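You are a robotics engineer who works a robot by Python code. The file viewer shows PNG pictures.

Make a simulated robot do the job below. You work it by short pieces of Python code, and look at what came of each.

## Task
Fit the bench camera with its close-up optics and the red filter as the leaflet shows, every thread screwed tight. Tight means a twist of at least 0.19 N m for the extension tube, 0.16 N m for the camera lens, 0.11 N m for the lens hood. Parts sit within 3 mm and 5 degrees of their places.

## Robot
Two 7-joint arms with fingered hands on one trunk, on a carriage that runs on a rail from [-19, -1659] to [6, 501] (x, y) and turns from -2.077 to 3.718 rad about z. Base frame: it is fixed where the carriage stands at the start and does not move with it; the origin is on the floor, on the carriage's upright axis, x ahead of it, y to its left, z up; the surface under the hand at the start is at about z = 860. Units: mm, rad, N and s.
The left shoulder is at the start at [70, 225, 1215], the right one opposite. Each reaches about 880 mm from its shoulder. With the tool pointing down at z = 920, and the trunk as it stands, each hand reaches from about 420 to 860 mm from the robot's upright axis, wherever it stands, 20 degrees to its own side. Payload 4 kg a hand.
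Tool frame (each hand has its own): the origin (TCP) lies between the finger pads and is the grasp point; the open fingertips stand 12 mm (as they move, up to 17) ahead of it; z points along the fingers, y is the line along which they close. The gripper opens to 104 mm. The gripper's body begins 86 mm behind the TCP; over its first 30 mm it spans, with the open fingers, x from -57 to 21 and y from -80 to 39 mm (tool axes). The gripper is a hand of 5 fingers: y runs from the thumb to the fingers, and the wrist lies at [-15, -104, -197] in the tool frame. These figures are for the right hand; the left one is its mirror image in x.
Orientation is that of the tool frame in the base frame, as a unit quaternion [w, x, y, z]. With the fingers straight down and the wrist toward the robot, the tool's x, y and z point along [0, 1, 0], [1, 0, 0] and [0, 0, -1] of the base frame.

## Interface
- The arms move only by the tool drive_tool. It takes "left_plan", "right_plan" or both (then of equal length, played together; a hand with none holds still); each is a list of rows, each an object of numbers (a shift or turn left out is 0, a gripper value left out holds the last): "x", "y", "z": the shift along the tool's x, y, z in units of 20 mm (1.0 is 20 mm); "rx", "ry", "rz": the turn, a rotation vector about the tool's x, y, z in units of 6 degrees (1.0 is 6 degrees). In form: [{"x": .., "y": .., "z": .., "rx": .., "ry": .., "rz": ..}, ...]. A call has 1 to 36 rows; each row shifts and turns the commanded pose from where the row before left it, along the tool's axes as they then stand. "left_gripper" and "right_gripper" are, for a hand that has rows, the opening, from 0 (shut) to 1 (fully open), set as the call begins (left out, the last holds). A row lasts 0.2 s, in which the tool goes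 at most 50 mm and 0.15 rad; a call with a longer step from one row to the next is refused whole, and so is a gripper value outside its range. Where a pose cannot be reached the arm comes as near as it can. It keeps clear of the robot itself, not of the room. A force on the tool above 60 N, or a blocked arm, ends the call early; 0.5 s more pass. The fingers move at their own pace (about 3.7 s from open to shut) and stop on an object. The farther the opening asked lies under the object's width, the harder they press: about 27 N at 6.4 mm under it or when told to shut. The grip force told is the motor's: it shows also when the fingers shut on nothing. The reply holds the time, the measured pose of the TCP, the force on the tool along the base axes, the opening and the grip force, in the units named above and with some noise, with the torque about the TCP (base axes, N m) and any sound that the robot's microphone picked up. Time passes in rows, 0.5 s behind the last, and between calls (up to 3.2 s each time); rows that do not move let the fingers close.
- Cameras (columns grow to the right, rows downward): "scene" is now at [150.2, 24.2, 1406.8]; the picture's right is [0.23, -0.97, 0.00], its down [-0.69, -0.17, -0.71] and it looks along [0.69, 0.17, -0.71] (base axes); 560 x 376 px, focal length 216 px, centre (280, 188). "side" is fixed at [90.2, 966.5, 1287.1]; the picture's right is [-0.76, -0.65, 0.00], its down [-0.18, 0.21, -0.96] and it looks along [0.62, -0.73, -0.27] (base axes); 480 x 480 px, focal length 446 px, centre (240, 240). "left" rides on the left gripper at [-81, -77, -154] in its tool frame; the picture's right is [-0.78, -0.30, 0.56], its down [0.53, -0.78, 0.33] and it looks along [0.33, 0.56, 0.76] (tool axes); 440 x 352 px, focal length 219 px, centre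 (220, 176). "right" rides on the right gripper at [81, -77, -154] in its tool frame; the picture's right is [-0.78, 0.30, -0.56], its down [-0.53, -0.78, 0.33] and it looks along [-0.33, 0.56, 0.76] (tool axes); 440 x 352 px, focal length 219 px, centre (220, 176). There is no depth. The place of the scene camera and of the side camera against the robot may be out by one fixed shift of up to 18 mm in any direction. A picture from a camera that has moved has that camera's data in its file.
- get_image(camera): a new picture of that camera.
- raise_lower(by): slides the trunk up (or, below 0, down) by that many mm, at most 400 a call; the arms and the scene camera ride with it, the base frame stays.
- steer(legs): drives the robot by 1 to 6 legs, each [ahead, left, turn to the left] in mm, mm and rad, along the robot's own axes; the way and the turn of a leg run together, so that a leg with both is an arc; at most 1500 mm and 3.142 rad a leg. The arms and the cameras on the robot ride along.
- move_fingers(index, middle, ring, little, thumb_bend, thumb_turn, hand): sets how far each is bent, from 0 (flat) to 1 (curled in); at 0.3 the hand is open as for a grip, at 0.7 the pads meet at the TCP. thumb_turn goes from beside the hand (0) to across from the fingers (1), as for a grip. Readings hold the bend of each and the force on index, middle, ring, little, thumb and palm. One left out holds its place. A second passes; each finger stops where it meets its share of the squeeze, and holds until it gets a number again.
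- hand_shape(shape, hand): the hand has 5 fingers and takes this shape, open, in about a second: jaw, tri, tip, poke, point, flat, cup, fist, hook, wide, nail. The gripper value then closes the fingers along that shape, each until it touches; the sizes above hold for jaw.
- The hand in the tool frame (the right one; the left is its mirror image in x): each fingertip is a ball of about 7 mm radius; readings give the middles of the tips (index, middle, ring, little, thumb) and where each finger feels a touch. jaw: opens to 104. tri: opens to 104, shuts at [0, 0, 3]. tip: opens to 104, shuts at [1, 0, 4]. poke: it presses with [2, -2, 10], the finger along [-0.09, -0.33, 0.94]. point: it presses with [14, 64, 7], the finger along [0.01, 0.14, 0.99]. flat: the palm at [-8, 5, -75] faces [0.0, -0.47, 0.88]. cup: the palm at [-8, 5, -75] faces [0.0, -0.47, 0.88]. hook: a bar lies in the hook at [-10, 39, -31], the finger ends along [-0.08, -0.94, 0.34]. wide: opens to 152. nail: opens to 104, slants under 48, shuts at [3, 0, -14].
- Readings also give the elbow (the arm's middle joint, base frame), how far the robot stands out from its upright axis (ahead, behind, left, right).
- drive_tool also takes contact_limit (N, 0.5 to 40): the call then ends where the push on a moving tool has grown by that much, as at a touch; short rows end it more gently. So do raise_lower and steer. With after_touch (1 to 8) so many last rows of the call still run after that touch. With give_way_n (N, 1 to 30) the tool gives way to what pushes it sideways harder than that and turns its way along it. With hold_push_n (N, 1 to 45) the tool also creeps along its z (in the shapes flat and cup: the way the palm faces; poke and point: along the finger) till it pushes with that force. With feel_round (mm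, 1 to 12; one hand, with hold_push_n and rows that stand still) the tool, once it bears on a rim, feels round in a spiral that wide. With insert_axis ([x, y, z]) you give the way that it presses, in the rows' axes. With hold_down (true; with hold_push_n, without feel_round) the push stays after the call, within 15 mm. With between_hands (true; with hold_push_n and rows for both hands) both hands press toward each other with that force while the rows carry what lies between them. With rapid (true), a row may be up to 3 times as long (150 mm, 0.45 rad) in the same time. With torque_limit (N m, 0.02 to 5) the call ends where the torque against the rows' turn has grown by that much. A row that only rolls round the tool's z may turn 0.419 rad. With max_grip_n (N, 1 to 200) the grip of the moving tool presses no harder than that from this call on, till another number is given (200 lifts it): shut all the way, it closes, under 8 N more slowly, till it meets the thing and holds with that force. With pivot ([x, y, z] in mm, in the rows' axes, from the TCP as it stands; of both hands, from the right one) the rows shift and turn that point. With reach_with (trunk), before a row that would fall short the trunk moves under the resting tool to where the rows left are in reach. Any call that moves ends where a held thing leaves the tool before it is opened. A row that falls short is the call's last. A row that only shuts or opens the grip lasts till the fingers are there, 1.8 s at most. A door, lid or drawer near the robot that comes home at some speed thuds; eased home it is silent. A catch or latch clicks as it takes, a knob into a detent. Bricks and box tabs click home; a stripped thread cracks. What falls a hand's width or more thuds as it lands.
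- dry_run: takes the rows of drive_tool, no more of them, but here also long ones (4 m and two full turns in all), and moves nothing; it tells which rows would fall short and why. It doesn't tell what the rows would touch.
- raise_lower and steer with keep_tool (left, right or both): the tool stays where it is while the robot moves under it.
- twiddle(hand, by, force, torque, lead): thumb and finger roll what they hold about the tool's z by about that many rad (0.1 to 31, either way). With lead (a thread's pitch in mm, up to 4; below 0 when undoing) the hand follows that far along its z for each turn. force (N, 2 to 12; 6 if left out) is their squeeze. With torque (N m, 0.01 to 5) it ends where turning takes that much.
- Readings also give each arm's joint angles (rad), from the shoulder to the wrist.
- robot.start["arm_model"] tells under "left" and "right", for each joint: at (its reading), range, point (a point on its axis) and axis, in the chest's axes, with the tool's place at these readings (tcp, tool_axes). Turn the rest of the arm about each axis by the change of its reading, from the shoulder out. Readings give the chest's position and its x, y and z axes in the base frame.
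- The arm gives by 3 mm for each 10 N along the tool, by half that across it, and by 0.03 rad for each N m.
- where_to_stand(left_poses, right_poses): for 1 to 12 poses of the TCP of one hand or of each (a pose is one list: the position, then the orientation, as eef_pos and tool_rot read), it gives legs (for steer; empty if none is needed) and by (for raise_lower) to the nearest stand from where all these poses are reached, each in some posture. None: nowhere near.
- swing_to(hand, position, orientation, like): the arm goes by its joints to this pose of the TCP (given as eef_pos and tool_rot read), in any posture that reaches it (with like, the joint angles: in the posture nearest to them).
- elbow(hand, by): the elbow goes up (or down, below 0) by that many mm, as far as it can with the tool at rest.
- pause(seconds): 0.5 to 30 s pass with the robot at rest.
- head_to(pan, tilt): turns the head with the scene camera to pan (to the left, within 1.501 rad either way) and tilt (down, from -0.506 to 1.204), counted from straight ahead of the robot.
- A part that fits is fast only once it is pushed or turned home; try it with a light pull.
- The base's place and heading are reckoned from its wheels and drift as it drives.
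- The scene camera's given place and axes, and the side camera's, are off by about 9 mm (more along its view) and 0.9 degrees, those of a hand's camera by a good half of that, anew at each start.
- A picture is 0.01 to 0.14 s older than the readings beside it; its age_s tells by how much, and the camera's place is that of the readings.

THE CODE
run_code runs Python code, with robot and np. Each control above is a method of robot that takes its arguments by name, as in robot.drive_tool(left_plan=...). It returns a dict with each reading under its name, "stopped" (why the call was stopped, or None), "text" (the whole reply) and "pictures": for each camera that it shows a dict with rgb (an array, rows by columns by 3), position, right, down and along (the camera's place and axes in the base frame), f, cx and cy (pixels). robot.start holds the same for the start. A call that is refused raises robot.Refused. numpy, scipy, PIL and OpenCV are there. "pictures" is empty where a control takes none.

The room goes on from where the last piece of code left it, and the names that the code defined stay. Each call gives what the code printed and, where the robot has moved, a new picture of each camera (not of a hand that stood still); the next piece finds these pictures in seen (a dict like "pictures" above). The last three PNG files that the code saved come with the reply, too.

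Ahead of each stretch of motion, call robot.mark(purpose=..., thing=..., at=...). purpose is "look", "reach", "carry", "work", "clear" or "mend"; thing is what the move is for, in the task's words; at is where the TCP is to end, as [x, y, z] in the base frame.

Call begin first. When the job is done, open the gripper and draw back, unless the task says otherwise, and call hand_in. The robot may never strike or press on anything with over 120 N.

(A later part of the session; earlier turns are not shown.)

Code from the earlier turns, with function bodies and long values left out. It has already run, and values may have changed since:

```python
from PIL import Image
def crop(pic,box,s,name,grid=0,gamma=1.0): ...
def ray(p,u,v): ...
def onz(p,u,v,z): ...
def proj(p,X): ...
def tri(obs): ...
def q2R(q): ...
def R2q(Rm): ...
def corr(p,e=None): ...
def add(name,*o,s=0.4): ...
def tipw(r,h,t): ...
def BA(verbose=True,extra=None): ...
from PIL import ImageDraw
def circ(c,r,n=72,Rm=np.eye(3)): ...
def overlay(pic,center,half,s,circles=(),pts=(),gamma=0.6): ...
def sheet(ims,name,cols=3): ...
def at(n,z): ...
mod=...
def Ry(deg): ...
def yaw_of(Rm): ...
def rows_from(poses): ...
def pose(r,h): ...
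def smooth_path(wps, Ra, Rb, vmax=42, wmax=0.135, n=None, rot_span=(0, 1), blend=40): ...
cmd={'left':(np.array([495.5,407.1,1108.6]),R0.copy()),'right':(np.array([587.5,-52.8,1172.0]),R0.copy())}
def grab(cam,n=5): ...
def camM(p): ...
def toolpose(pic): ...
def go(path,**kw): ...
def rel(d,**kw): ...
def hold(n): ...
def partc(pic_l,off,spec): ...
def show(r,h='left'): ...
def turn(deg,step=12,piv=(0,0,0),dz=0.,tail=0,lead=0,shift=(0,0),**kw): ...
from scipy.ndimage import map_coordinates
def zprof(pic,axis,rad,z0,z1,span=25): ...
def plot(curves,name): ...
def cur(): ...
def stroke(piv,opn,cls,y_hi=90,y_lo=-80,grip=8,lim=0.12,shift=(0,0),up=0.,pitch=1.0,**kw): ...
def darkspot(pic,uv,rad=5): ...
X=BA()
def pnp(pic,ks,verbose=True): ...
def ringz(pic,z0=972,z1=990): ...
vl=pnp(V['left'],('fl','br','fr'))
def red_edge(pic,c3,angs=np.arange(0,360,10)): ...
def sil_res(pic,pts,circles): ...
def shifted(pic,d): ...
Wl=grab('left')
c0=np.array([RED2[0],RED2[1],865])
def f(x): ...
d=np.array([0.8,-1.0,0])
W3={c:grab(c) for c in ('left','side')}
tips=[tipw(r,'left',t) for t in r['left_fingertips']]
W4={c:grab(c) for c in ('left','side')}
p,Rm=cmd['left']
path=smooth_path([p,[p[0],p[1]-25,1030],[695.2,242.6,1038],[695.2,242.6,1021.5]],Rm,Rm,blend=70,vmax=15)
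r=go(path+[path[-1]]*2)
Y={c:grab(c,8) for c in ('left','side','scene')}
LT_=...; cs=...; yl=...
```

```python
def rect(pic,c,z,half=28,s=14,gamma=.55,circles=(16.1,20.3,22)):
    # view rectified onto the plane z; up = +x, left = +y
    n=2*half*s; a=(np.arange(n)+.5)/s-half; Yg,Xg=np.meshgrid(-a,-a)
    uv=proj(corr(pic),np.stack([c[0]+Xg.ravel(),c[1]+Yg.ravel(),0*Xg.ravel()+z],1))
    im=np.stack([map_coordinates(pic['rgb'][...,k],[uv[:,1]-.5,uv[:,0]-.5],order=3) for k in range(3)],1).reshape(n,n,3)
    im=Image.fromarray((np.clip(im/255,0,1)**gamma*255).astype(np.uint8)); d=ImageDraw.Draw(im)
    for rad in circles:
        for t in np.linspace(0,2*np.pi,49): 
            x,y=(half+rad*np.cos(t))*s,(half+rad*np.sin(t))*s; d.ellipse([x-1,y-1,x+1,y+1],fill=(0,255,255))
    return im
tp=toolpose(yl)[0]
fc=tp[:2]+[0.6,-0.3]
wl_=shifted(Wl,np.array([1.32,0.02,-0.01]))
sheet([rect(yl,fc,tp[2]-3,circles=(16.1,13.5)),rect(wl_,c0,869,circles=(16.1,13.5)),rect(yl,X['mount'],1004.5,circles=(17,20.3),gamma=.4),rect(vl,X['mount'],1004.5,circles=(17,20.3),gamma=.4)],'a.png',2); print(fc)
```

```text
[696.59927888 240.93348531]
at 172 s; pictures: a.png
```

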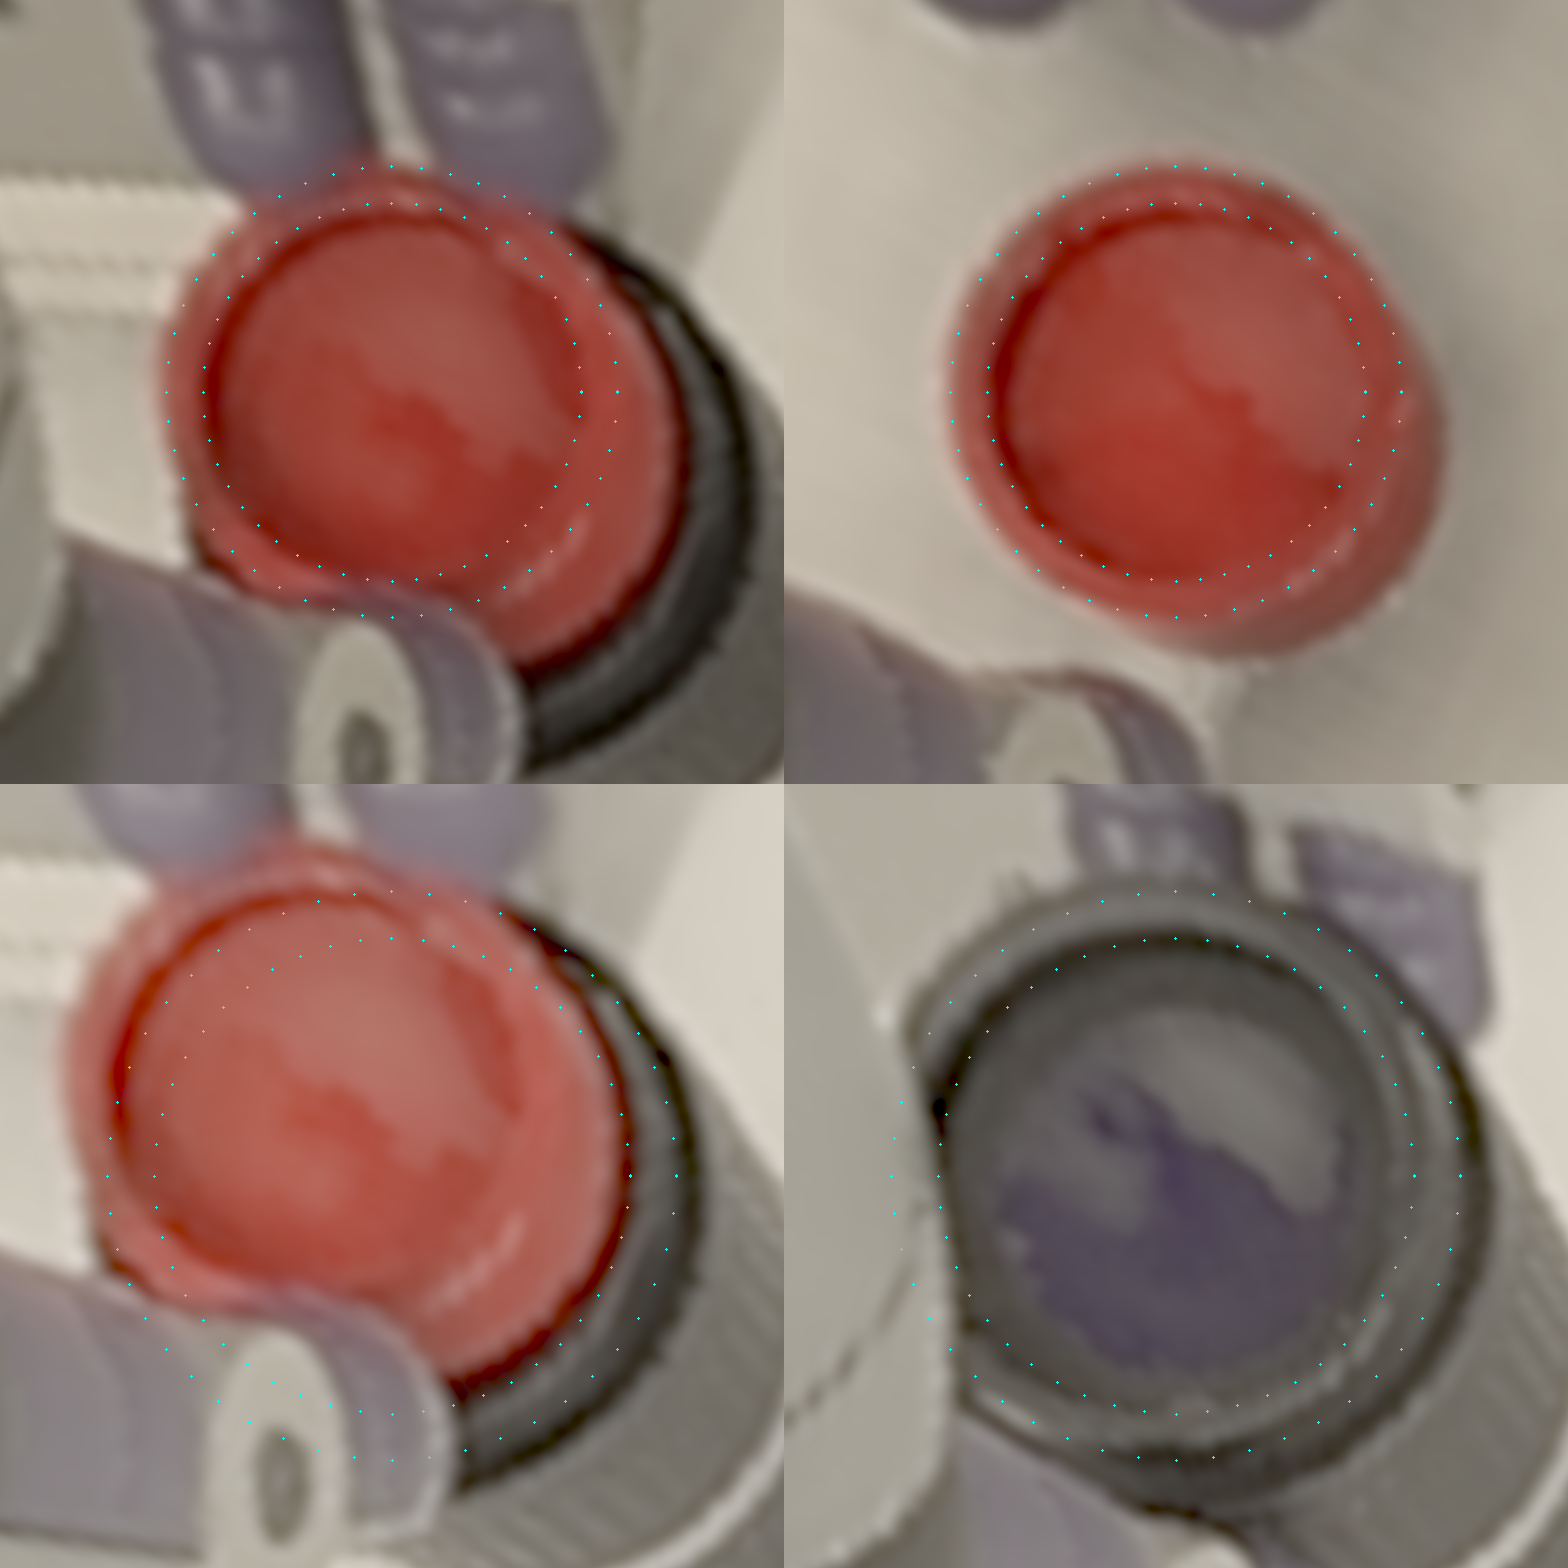

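```python
p,Rm=cmd['left']; d=np.array([-0.6,1.0,0])
path=[(p,Rm)]+[(p+d*a+[0,0,-z],Rm) for a,z in[(0.5,1),(1,2)]+[(1,2.6+0.6*i) for i in range(12)]]
r=go(path,contact_limit=1.5); print(r['left_fingertips'])
Y2={c:grab(c,8) for c in ('left','side','scene')}
y2=pnp(Y2['left'],('fl','br','fr')); tp=toolpose(y2)[0]
cs=[(LT_,17),(LT_,20.3),([*X['mount'][:2],tp[2]-3],16.1)]
sheet([rect(y2,X['mount'],tp[2]-3,circles=(16.1,13.5),s=12),rect(y2,X['mount'],1005,circles=(17,20.3),gamma=.4,s=12)]+[overlay(Y2[c],LT_,17,20,cs) for c in ('side','scene')],'a.png',2)
```

```text
t 173.7 | pos [ 695.4  241.8 1020. ] yaw 0.1 tilt [0.24 0.08] F [0.2, -0.8, 0.5] T [-0.02, -0.03, 0.0] open 29.7 grip 5.4 ff [2.0, 3.2, 0.0, 0.1, 4.4, 0.1]
   STOP stopped in row 5 (left hand): the force on the tool changed by as much as was asked; the commanded pose now lies on the row's line, as far along as the tool got
    {'left_touch': [[-7.1, 15.4, 3.8], [6.7, 17.5, 5.5], None, None, [-0.2, -14.8, 3.0]]}
[[-9.2, 21.6, 4.4], [8.3, 21.4, 4.3], [26.6, -4.3, -63.9], [38.0, -6.5, -69.1], [-1.2, -20.7, 2.8]]
pnp shift [-0.15  0.63 -0.73] [ 0.02  0.01 -0.06] cost 0.5 tcp [ 695.6  242.3 1019.6]
at 174 s; pictures: scene, side, a.png
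```

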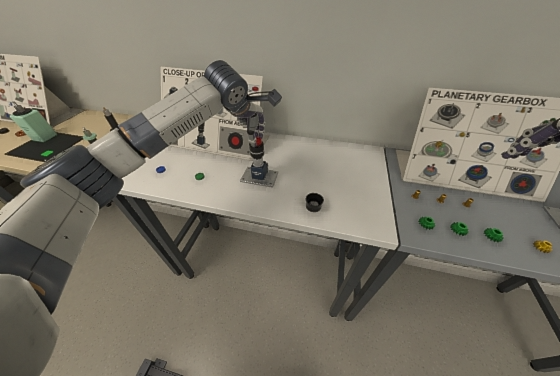

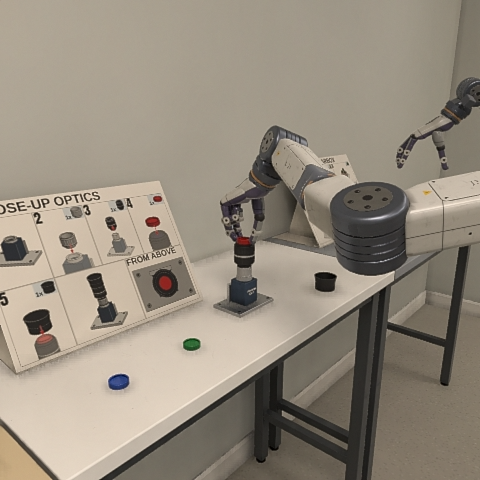

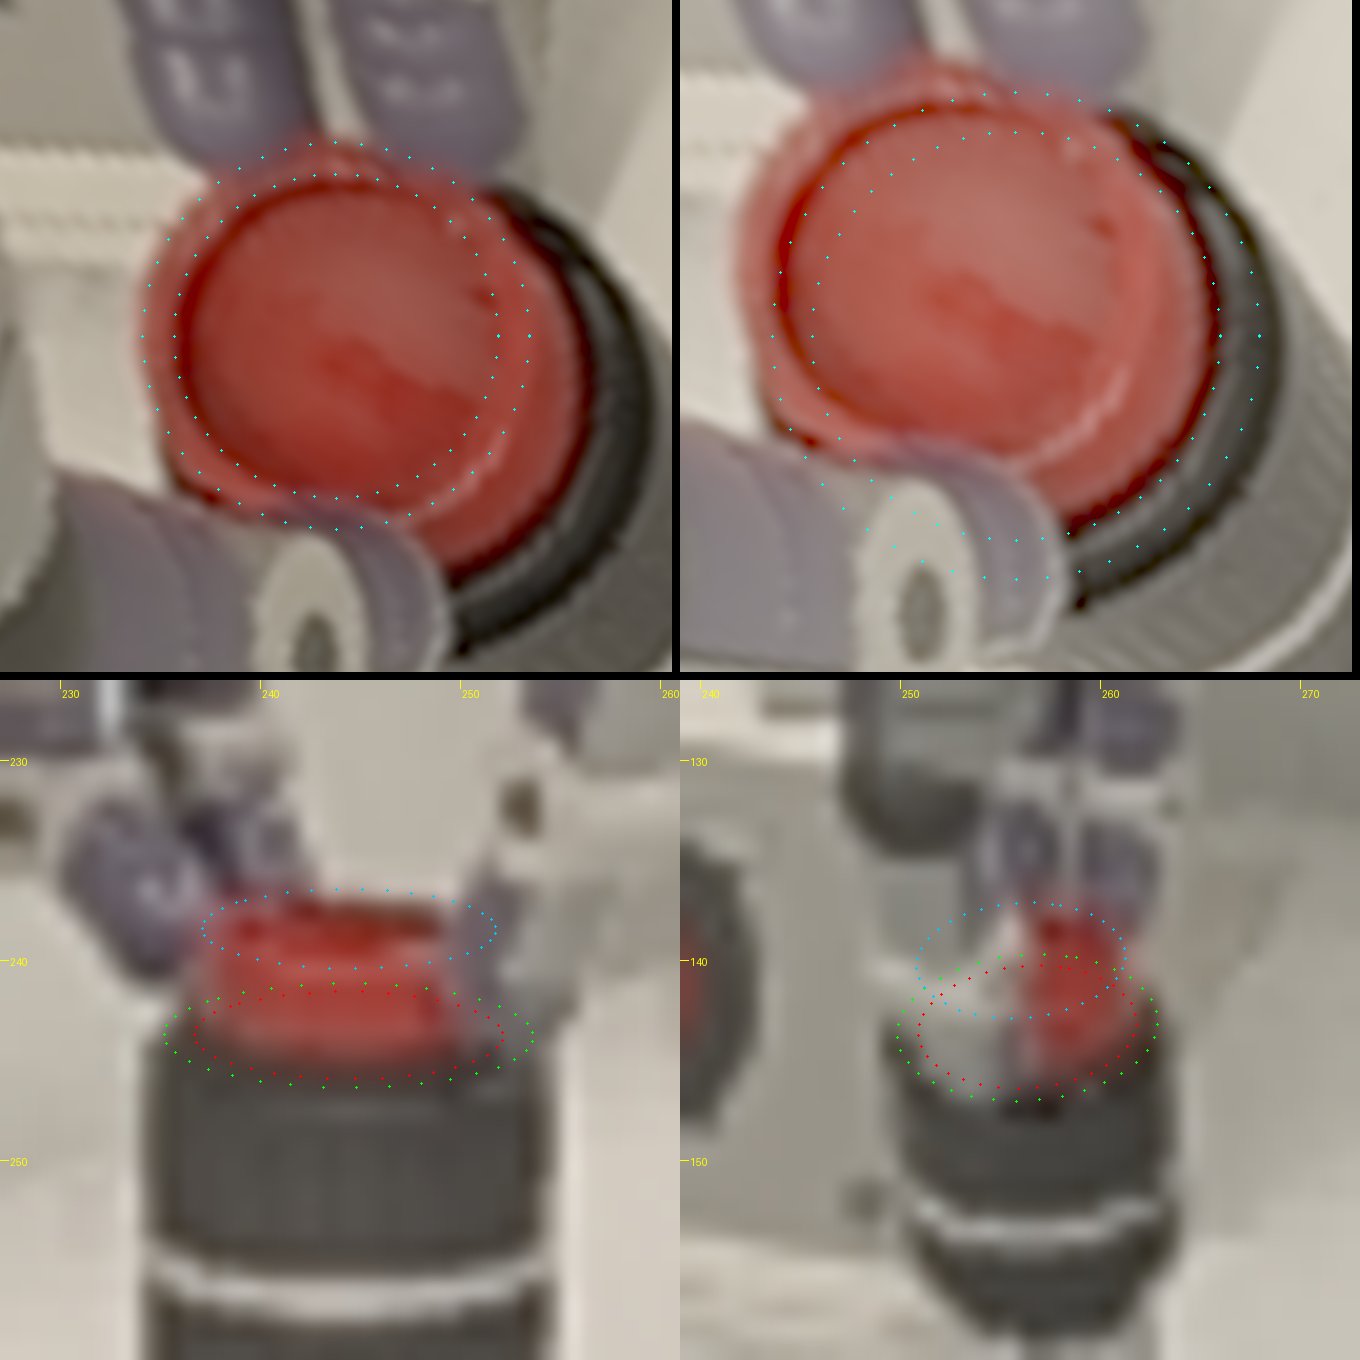

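```python
r=go(hold(5),hold_push_n=2.5); print(r['left_fingertips'])
Y3={c:grab(c,8) for c in ('left','side','scene')}
y3=pnp(Y3['left'],('fl','br','fr')); tp=toolpose(y3)[0]
cs=[(LT_+[0,0,1.5],17),(LT_+[0,0,1.5],20.3),([*X['mount'][:2],tp[2]-3],16.1)]
sheet([rect(y3,X['mount'],tp[2]-3,circles=(16.1,13.5),s=12),rect(y3,X['mount'],1006,circles=(17,20.3),gamma=.4,s=12)]+[overlay(Y3[c],LT_,17,20,cs) for c in ('side','scene')],'a.png',2)
```

```text
t 174.9 | pos [ 695.6  241.7 1019.6] yaw 0.1 tilt [0.24 0.08] F [0.3, 0.8, 2.2] T [0.02, -0.07, 0.01] open 30.1 grip 5.1 ff [1.9, 4.9, 0.1, 0.0, 4.4, 0.1]
    {'left_mean force': [0.42, 0.05, 1.83], 'left_touch': [[-7.0, 15.8, 4.1], [6.0, 17.1, 6.9], None, None, [-0.5, -15.0, 3.1]]}
[[-9.2, 21.6, 4.4], [7.7, 20.8, 2.8], [26.6, -4.3, -63.9], [38.0, -6.5, -69.1], [-1.2, -20.7, 2.8]]
pnp shift [ 0.32 -1.04  0.38] [-0.04 -0.02 -0.01] cost 0.4 tcp [ 696.2  242.4 1018.5]
at 175 s; pictures: scene, side, a.png
```

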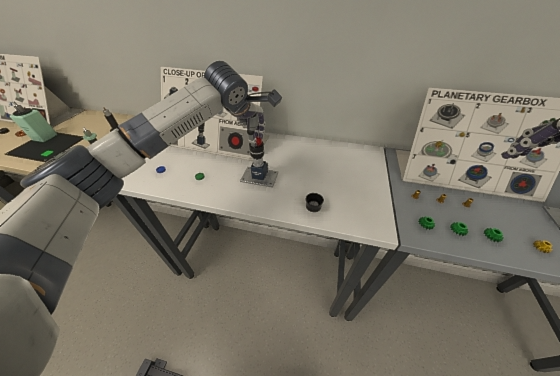

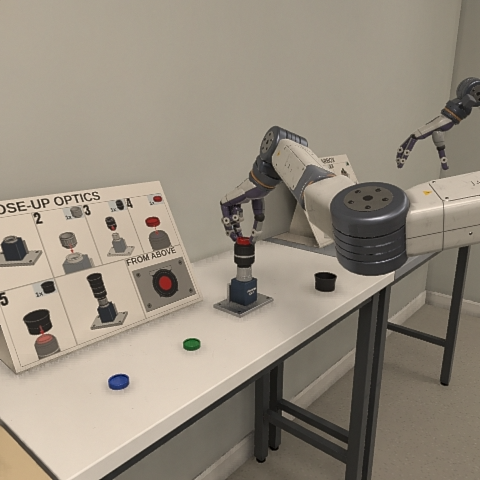

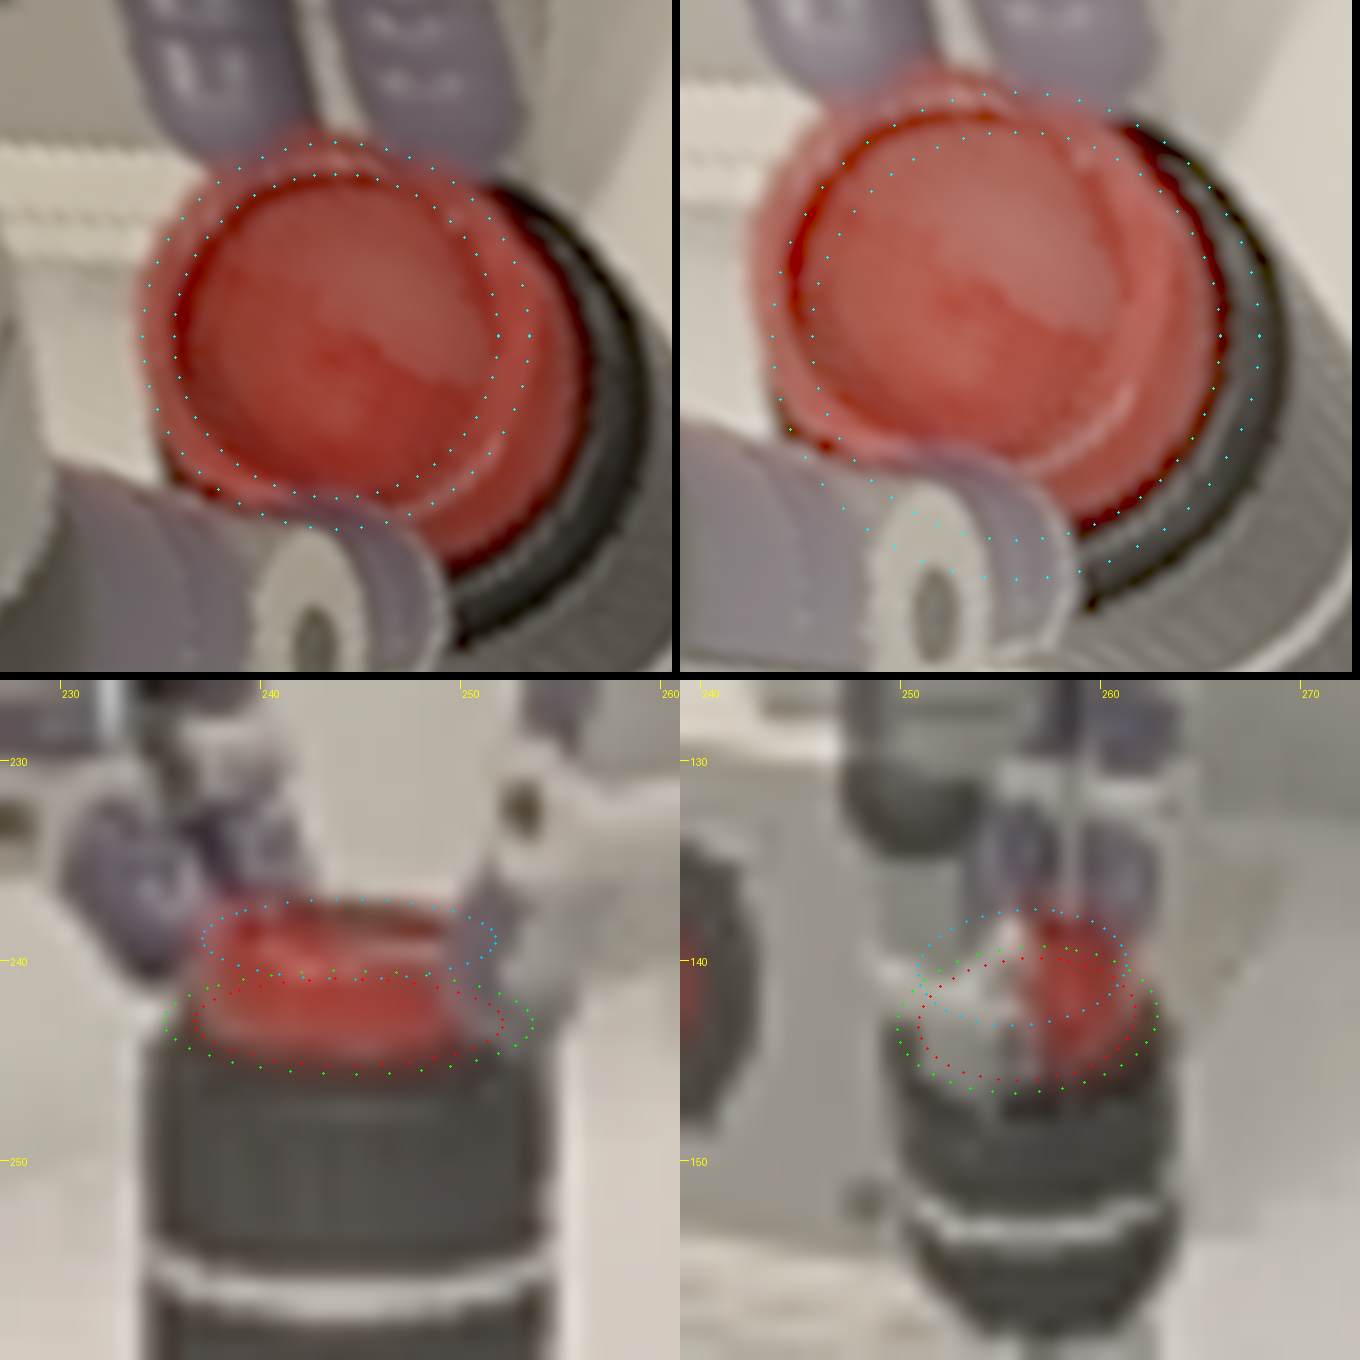

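```python
p,Rm=cmd['left']
r=go([(p,Rm),(p+[-0.4,0.25,0.5],Rm)])
Y4=grab('left',8); y4=pnp(Y4,('fl','br','fr')); tp4=toolpose(y4)[0]
robot.mark(purpose='clear',thing='red filter',at=[695.6,242.4,1019])
r=go(hold(3),left_gripper=0.40)
Y5={c:grab(c,8) for c in ('left','side','scene')}
y5=pnp(Y5['left'],('fl','br','fr')); tp=toolpose(y5)[0]
cs=[(LT_+[0,0,1.5],17),(LT_+[0,0,1.5],20.3)]
sheet([rect(y4,X['mount'],tp4[2]-3,circles=(16.1,13.5),s=12),rect(y5,X['mount'],1007,circles=(13.5,16.1,20.3),gamma=.4,s=12)]+[overlay(Y5[c],LT_,17,20,cs) for c in ('side','scene')],'a.png',2)
```

```text
t 175.2 | pos [ 695.6  241.7 1019.7] yaw 0.1 tilt [0.24 0.08] F [-0.1, 0.2, 2.2] T [0.03, -0.04, 0.03] open 30.1 grip 5.1 ff [1.8, 5.0, 0.0, 0.0, 4.6, 0.1]
    {'left_touch': [[-7.4, 15.8, 4.2], [6.0, 16.4, 7.2], None, None, [-1.0, -15.3, 2.9]]}
pnp shift [ 0.32 -1.14  0.45] [-0.04 -0.02 -0.  ] cost 0.6 tcp [ 696.1  242.3 1018.6]
t 177.0 | pos [ 695.2  242.9 1018.4] yaw 0.2 tilt [-0.    0.16] F [-0.1, -0.1, 0.1] T [-0.02, -0.02, 0.01] open 41.4 grip 0.1 ff [0.0, 0.0, 0.0, 0.1, 0.1, 0.1]
    {'left_mean force': [0.17, 0.06, 0.48]}
pnp shift [-0.71 -0.61 -0.63] [-0.04  0.01  0.05] cost 0.5 tcp [ 695.3  242.3 1017.3]
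at 177 s; pictures: scene, left, side, a.png
```

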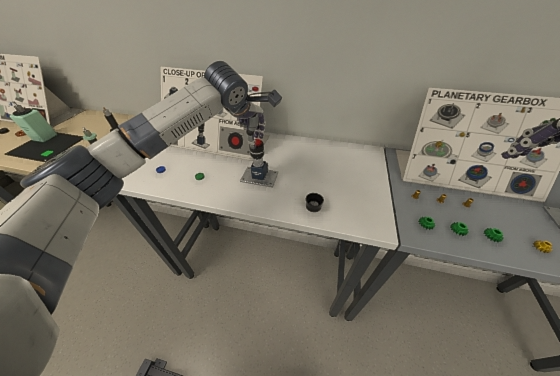

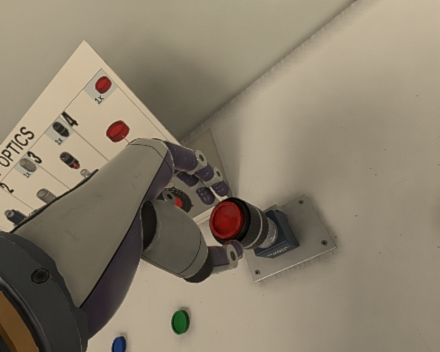

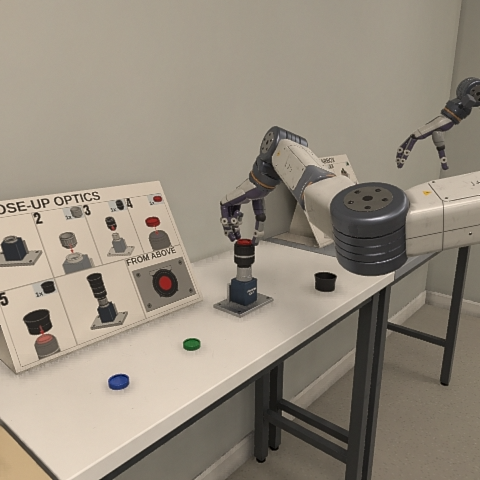

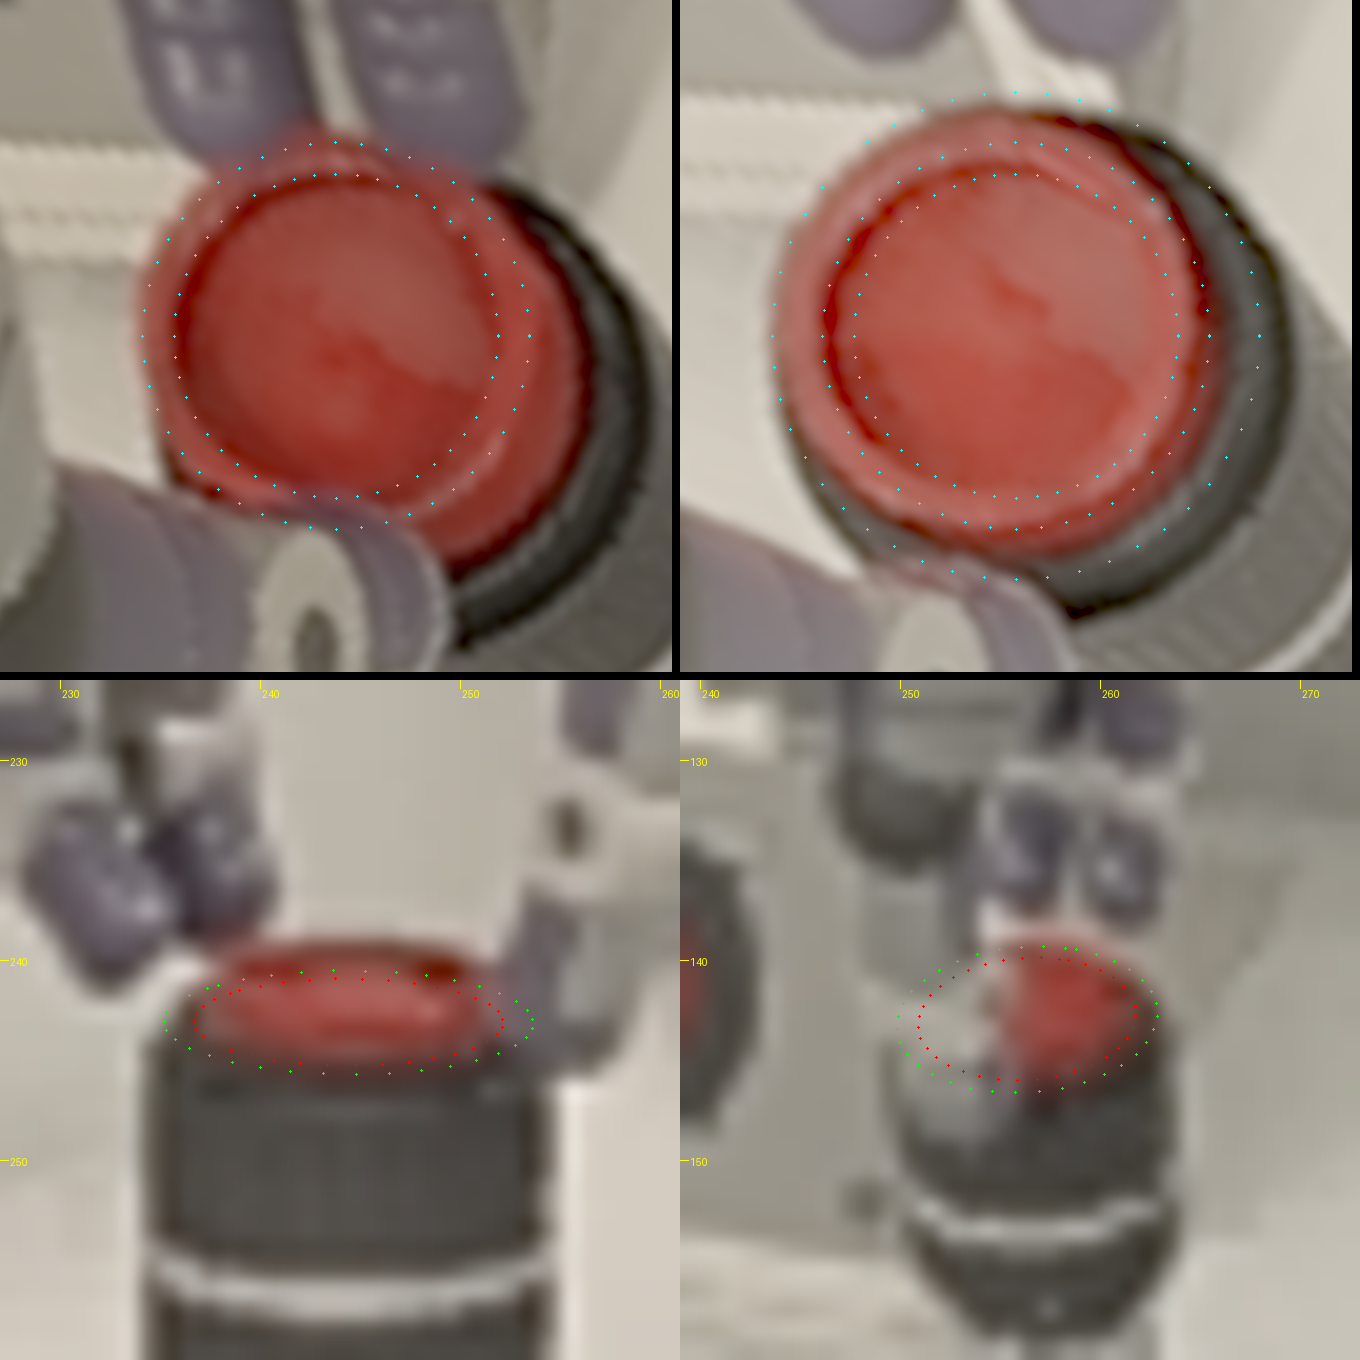

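```python
robot.mark(purpose='reach',thing='lens hood',at=[604.8,37.8,889.5])
p=np.array([695.3,242.4,1017.6]); Rm=Ry(0.15)
path=smooth_path([p,[p[0],p[1],1050],[604.6,37.8,1020],[604.6,37.8,889.5]],Rm,Ry(10),blend=45,vmax=36,rot_span=(0.1,0.8))
ps=path+[([696,243,1055],Ry(88)),([696,243,1033],Ry(88)),([696,243,1033],Ry(0)),([696,243,1033],Ry(-80)),([696,243,1033],Ry(0)),([696,243,1033],Ry(88))]
dr=robot.dry_run(left_plan=rows_from(ps))['text']; print(len(path),dr); print(np.array([a[0] for a in path[:5]]).round())
assert 'every row' in robot.dry_run(left_plan=rows_from(path))['text']
r=go(path+[path[-1]],left_gripper=0.68)
Z={c:grab(c,8) for c in ('left','side','scene')}
tips=[tipw(r,'left',t) for t in r['left_fingertips']]
cs=[(LT_+[0,0,5.5],16.1),(LT_+[0,0,1.5],20.3)]
print(toolpose(Z['left'])[0])
sheet([overlay(Z['left'],X['hood']-[0,0,10],48,7,mod['hood'],tips),rect(Z['left'],X['hood'],893,half=42,s=8,circles=(27.3,))]+[overlay(Z[c],LT_,17,20,cs) for c in ('side','scene')],'a.png',2)
crop(Z['side'],(15,300,80,365),12,'b.png',0,.8)
```

```text
14 every row is in reach
left fingertips at the last pose, as now bent (base frame): [[705.0, 270.0, 1030.0], [688.0, 272.0, 1030.0], [670.0, 239.0, 1090.0], [658.0, 236.0, 1096.0], [694.0, 215.0, 1031.0]]
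[[ 695.  242. 1018.]
 [ 695.  242. 1027.]
 [ 690.  230. 1044.]
 [ 677.  200. 1044.]
 [ 663.  170. 1039.]]
t 180.0 | pos [604.8  38.1 889.6] yaw 9.8 tilt [-0.1   0.24] F [-1.3, 0.0, 0.3] T [-0.01, -0.03, 0.0] open 68.4 grip 0.0 ff [0.1, 0.0, 0.1, 0.1, 0.0, 0.0]
[603.10093576  37.98469061 889.86550288]
at 180 s; pictures: scene, left, side, a.png, b.png
```

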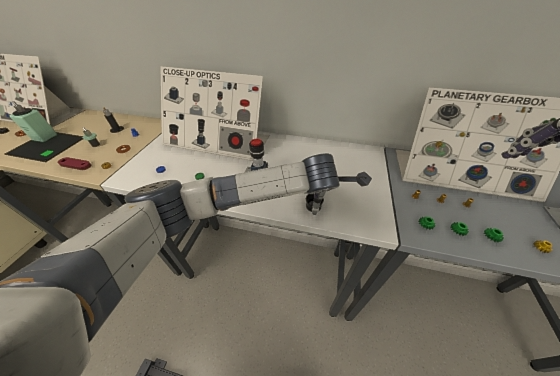

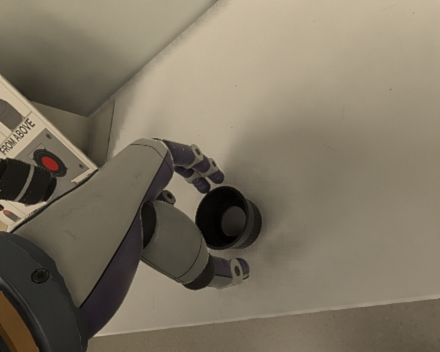

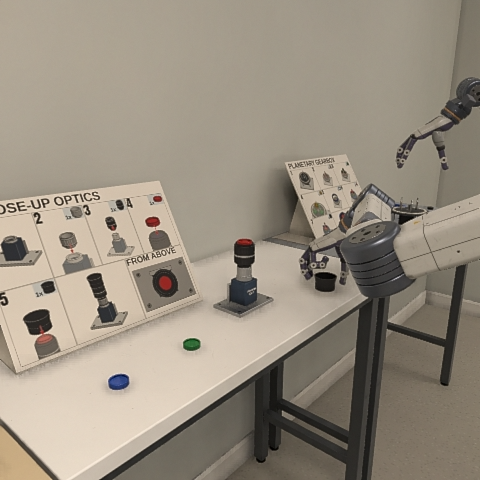

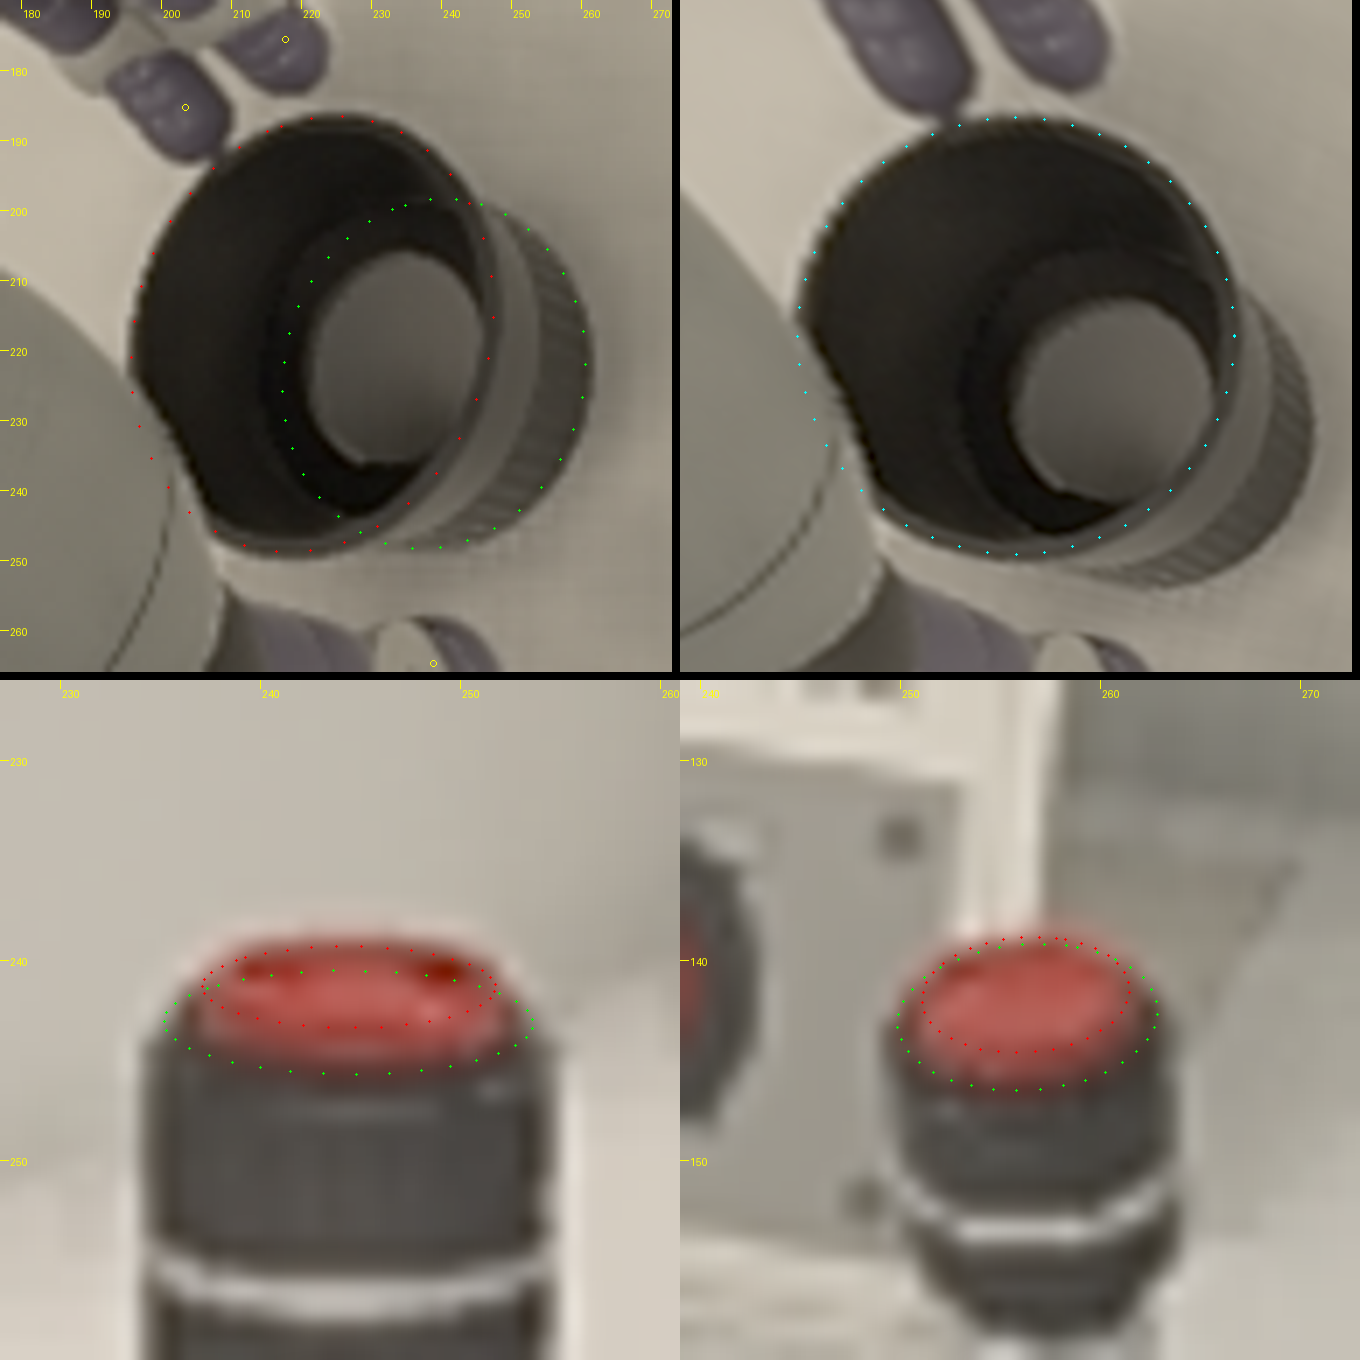

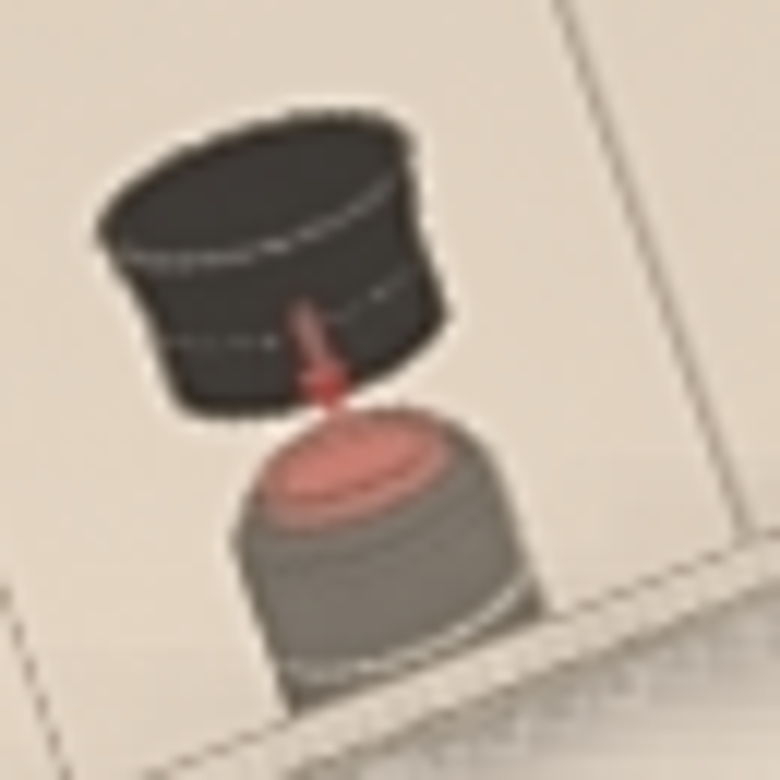

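```python
p,Rm=cmd['left']; p2=p+[1.2,-0.4,0]
r=go([(p,Rm),(p2,Rm),(p2,Rm),(p2,Rm),(p2,Rm),(p2,Rm),(p2,Rm)],left_gripper=0.0,max_grip_n=11); print(r['left_fingertips'])
Z2={c:grab(c,6) for c in ('left','side')}
sheet([crop(q['left'],(177,170,273,266),7,None,10,.6) for q in (Z,Z2)]+[overlay(q['side'],X['hood']-[0,0,10],24,14,mod['hood']) for q in (Z,Z2)],'a.png',2)
```

```text
t 181.7 | pos [604.9  37.7 890.2] yaw 9.8 tilt [-0.01  0.16] F [-0.6, 0.0, 0.6] T [0.0, 0.0, 0.01] open 45.2 grip 10.9 ff [5.5, 5.4, 0.1, 0.0, 10.2, 0.0]
    {'left_mean force': [0.23, 0.09, 0.3], 'left_touch': [[-8.7, 24.4, 2.3], [7.5, 25.2, 2.9], None, None, [-1.1, -26.3, 2.3]]}
[[-8.1, 29.7, 4.5], [7.5, 29.3, 4.6], [25.0, -7.4, -59.8], [35.5, -7.8, -65.1], [-0.4, -31.8, 2.5]]
at 182 s; pictures: scene, left, side, a.png
```

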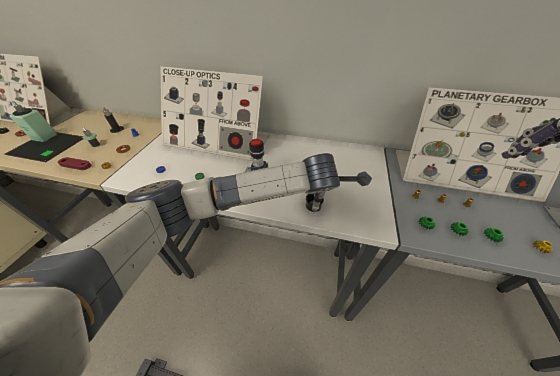

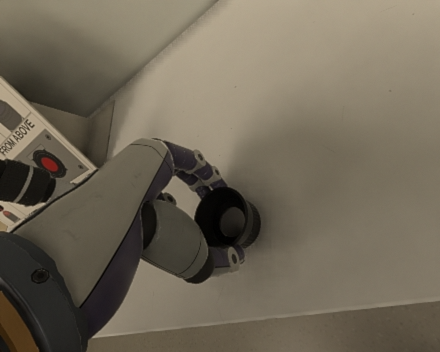

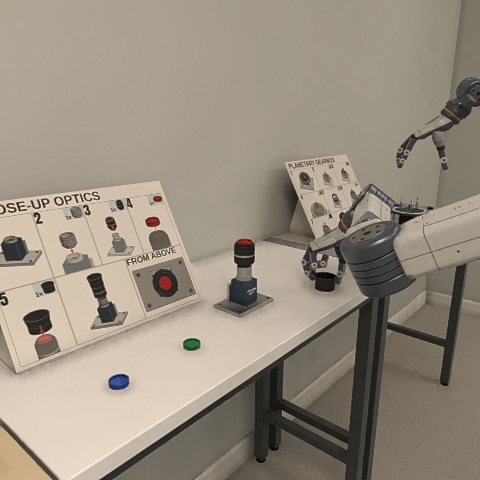

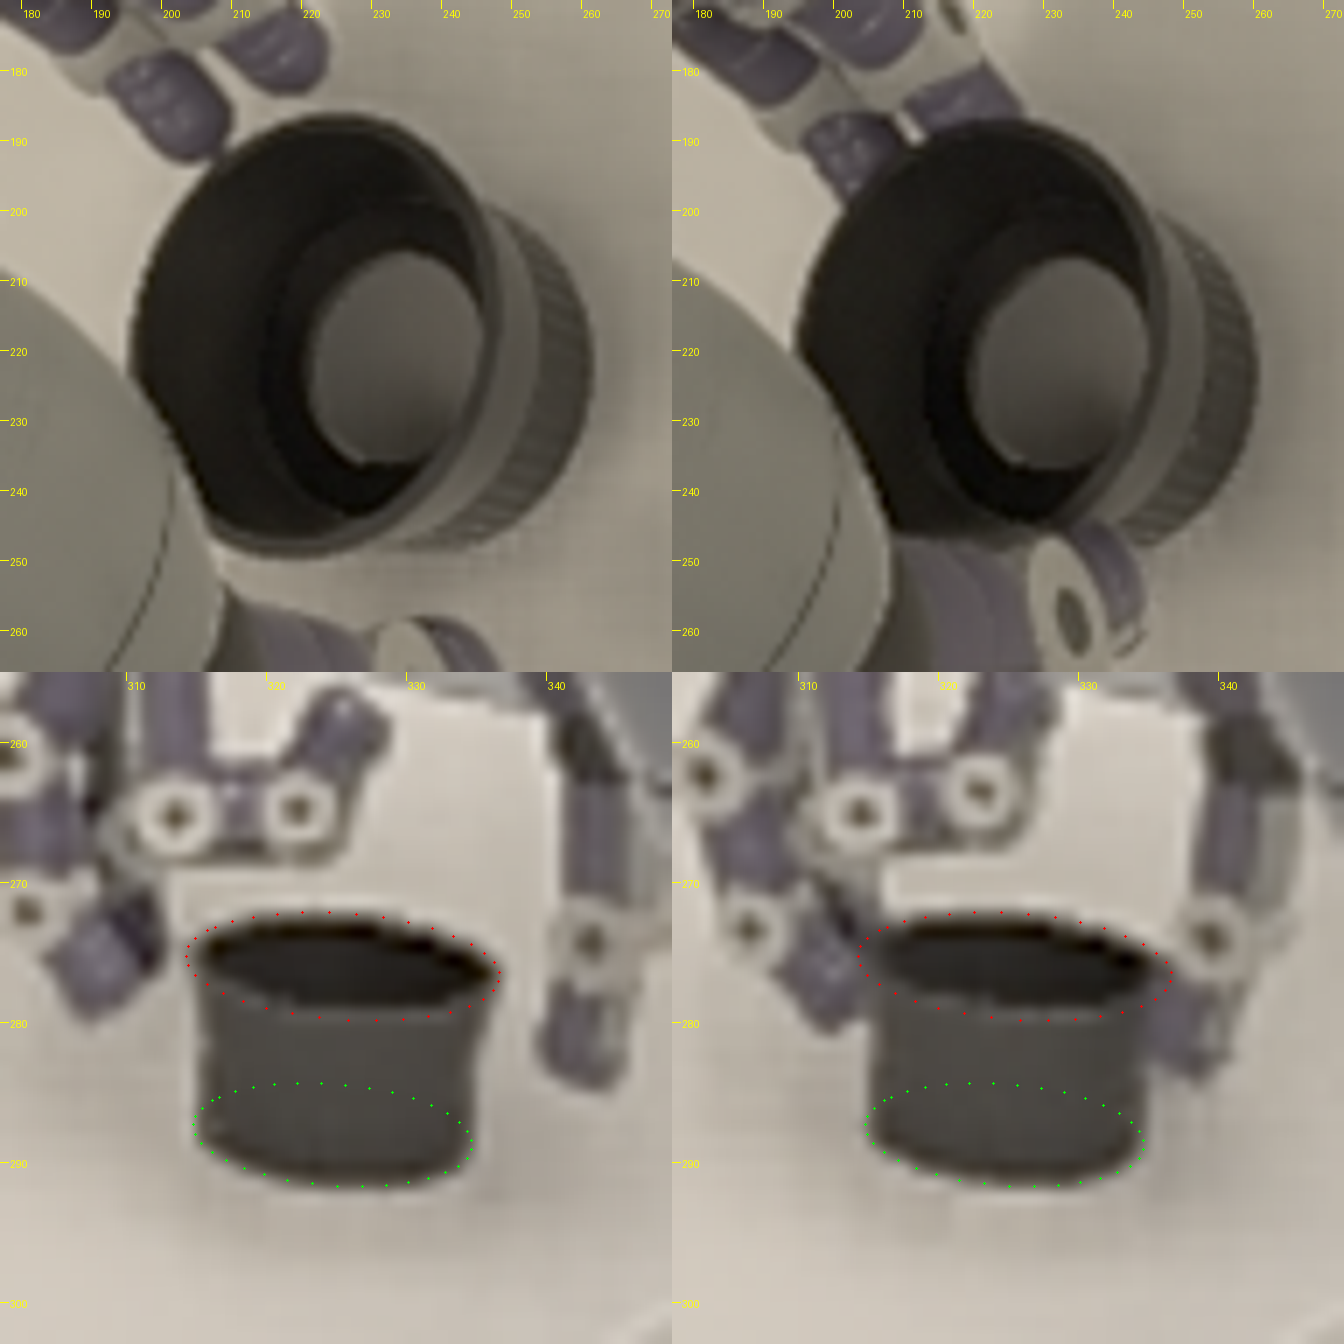

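```python
robot.mark(purpose='carry',thing='lens hood',at=[695.8,243.3,1033])
p,Rm=cmd['left']
path=[(p,Rm)]+smooth_path([p+[0,0,5],[p[0]+5,p[1]+15,1055],[695.8,243.2,1064],[695.8,243.2,1045]],Rm,Ry(88),blend=80,vmax=28,rot_span=(0.1,0.93))
print(len(path),robot.dry_run(left_plan=rows_from(path))['text']); print(np.array([a[0] for a in path[-7:]]).round())
r=go(path+[path[-1]]*2); print(r['left_fingertips'],r['left_joint angles'],r['chest position'])
Hh={c:grab(c,6) for c in ('left','side','scene')}
hl=pnp(Hh['left'],('bl','br','fr'))
cs=[(LT_+[0,0,1.5],20.3),(LT_-[0,0,25],22)]+partc(hl,(-0.6,-0.9),[(-3,27.5),(29,24.5)])
sheet([overlay(hl,LT_+[0,0,15],50,7,cs),crop(Hh['left'],(177,170,273,266),7,None,10,.6)]+[overlay(Hh[c],LT_+[0,0,10],22,16,cs) for c in ('side','scene')],'a.png',2)
```

```text
17 every row is in reach
left fingertips at the last pose, as now bent (base frame): [[704.0, 274.0, 1042.0], [688.0, 273.0, 1042.0], [670.0, 238.0, 1106.0], [659.0, 237.0, 1112.0], [694.0, 212.0, 1043.0]]
[[ 644.  127. 1059.]
 [ 655.  152. 1060.]
 [ 666.  177. 1061.]
 [ 677.  202. 1061.]
 [ 688.  227. 1060.]
 [ 695.  242. 1053.]
 [ 696.  243. 1045.]]
t 185.5 | pos [ 695.4  244.2 1046. ] yaw 87.9 tilt [-0.23 -0.11] F [0.0, 0.4, 0.6] T [-0.01, -0.01, 0.0] open 44.9 grip 10.6 ff [5.9, 5.3, 0.1, 0.0, 10.8, 0.0]
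    {'left_mean force': [0.26, 0.11, -0.39], 'left_touch': [[-7.7, 25.1, 4.6], [7.9, 24.9, 3.1], None, None, [-1.6, -26.4, 2.0]]}
[[-8.1, 29.7, 4.5], [7.5, 29.3, 4.6], [24.8, -4.0, -65.6], [37.0, -5.6, -70.7], [-0.4, -31.8, 2.5]] [1.674, 0.284, -1.707, 0.881, 1.152, -1.876, 2.04] [0.6, -0.4, 1215.5]
pnp shift [0.1  0.43 0.02] [ 0.04 -0.    0.01] cost 1.1 tcp [ 695.7  244.4 1045.1]
at 186 s; pictures: scene, left, side, a.png
```

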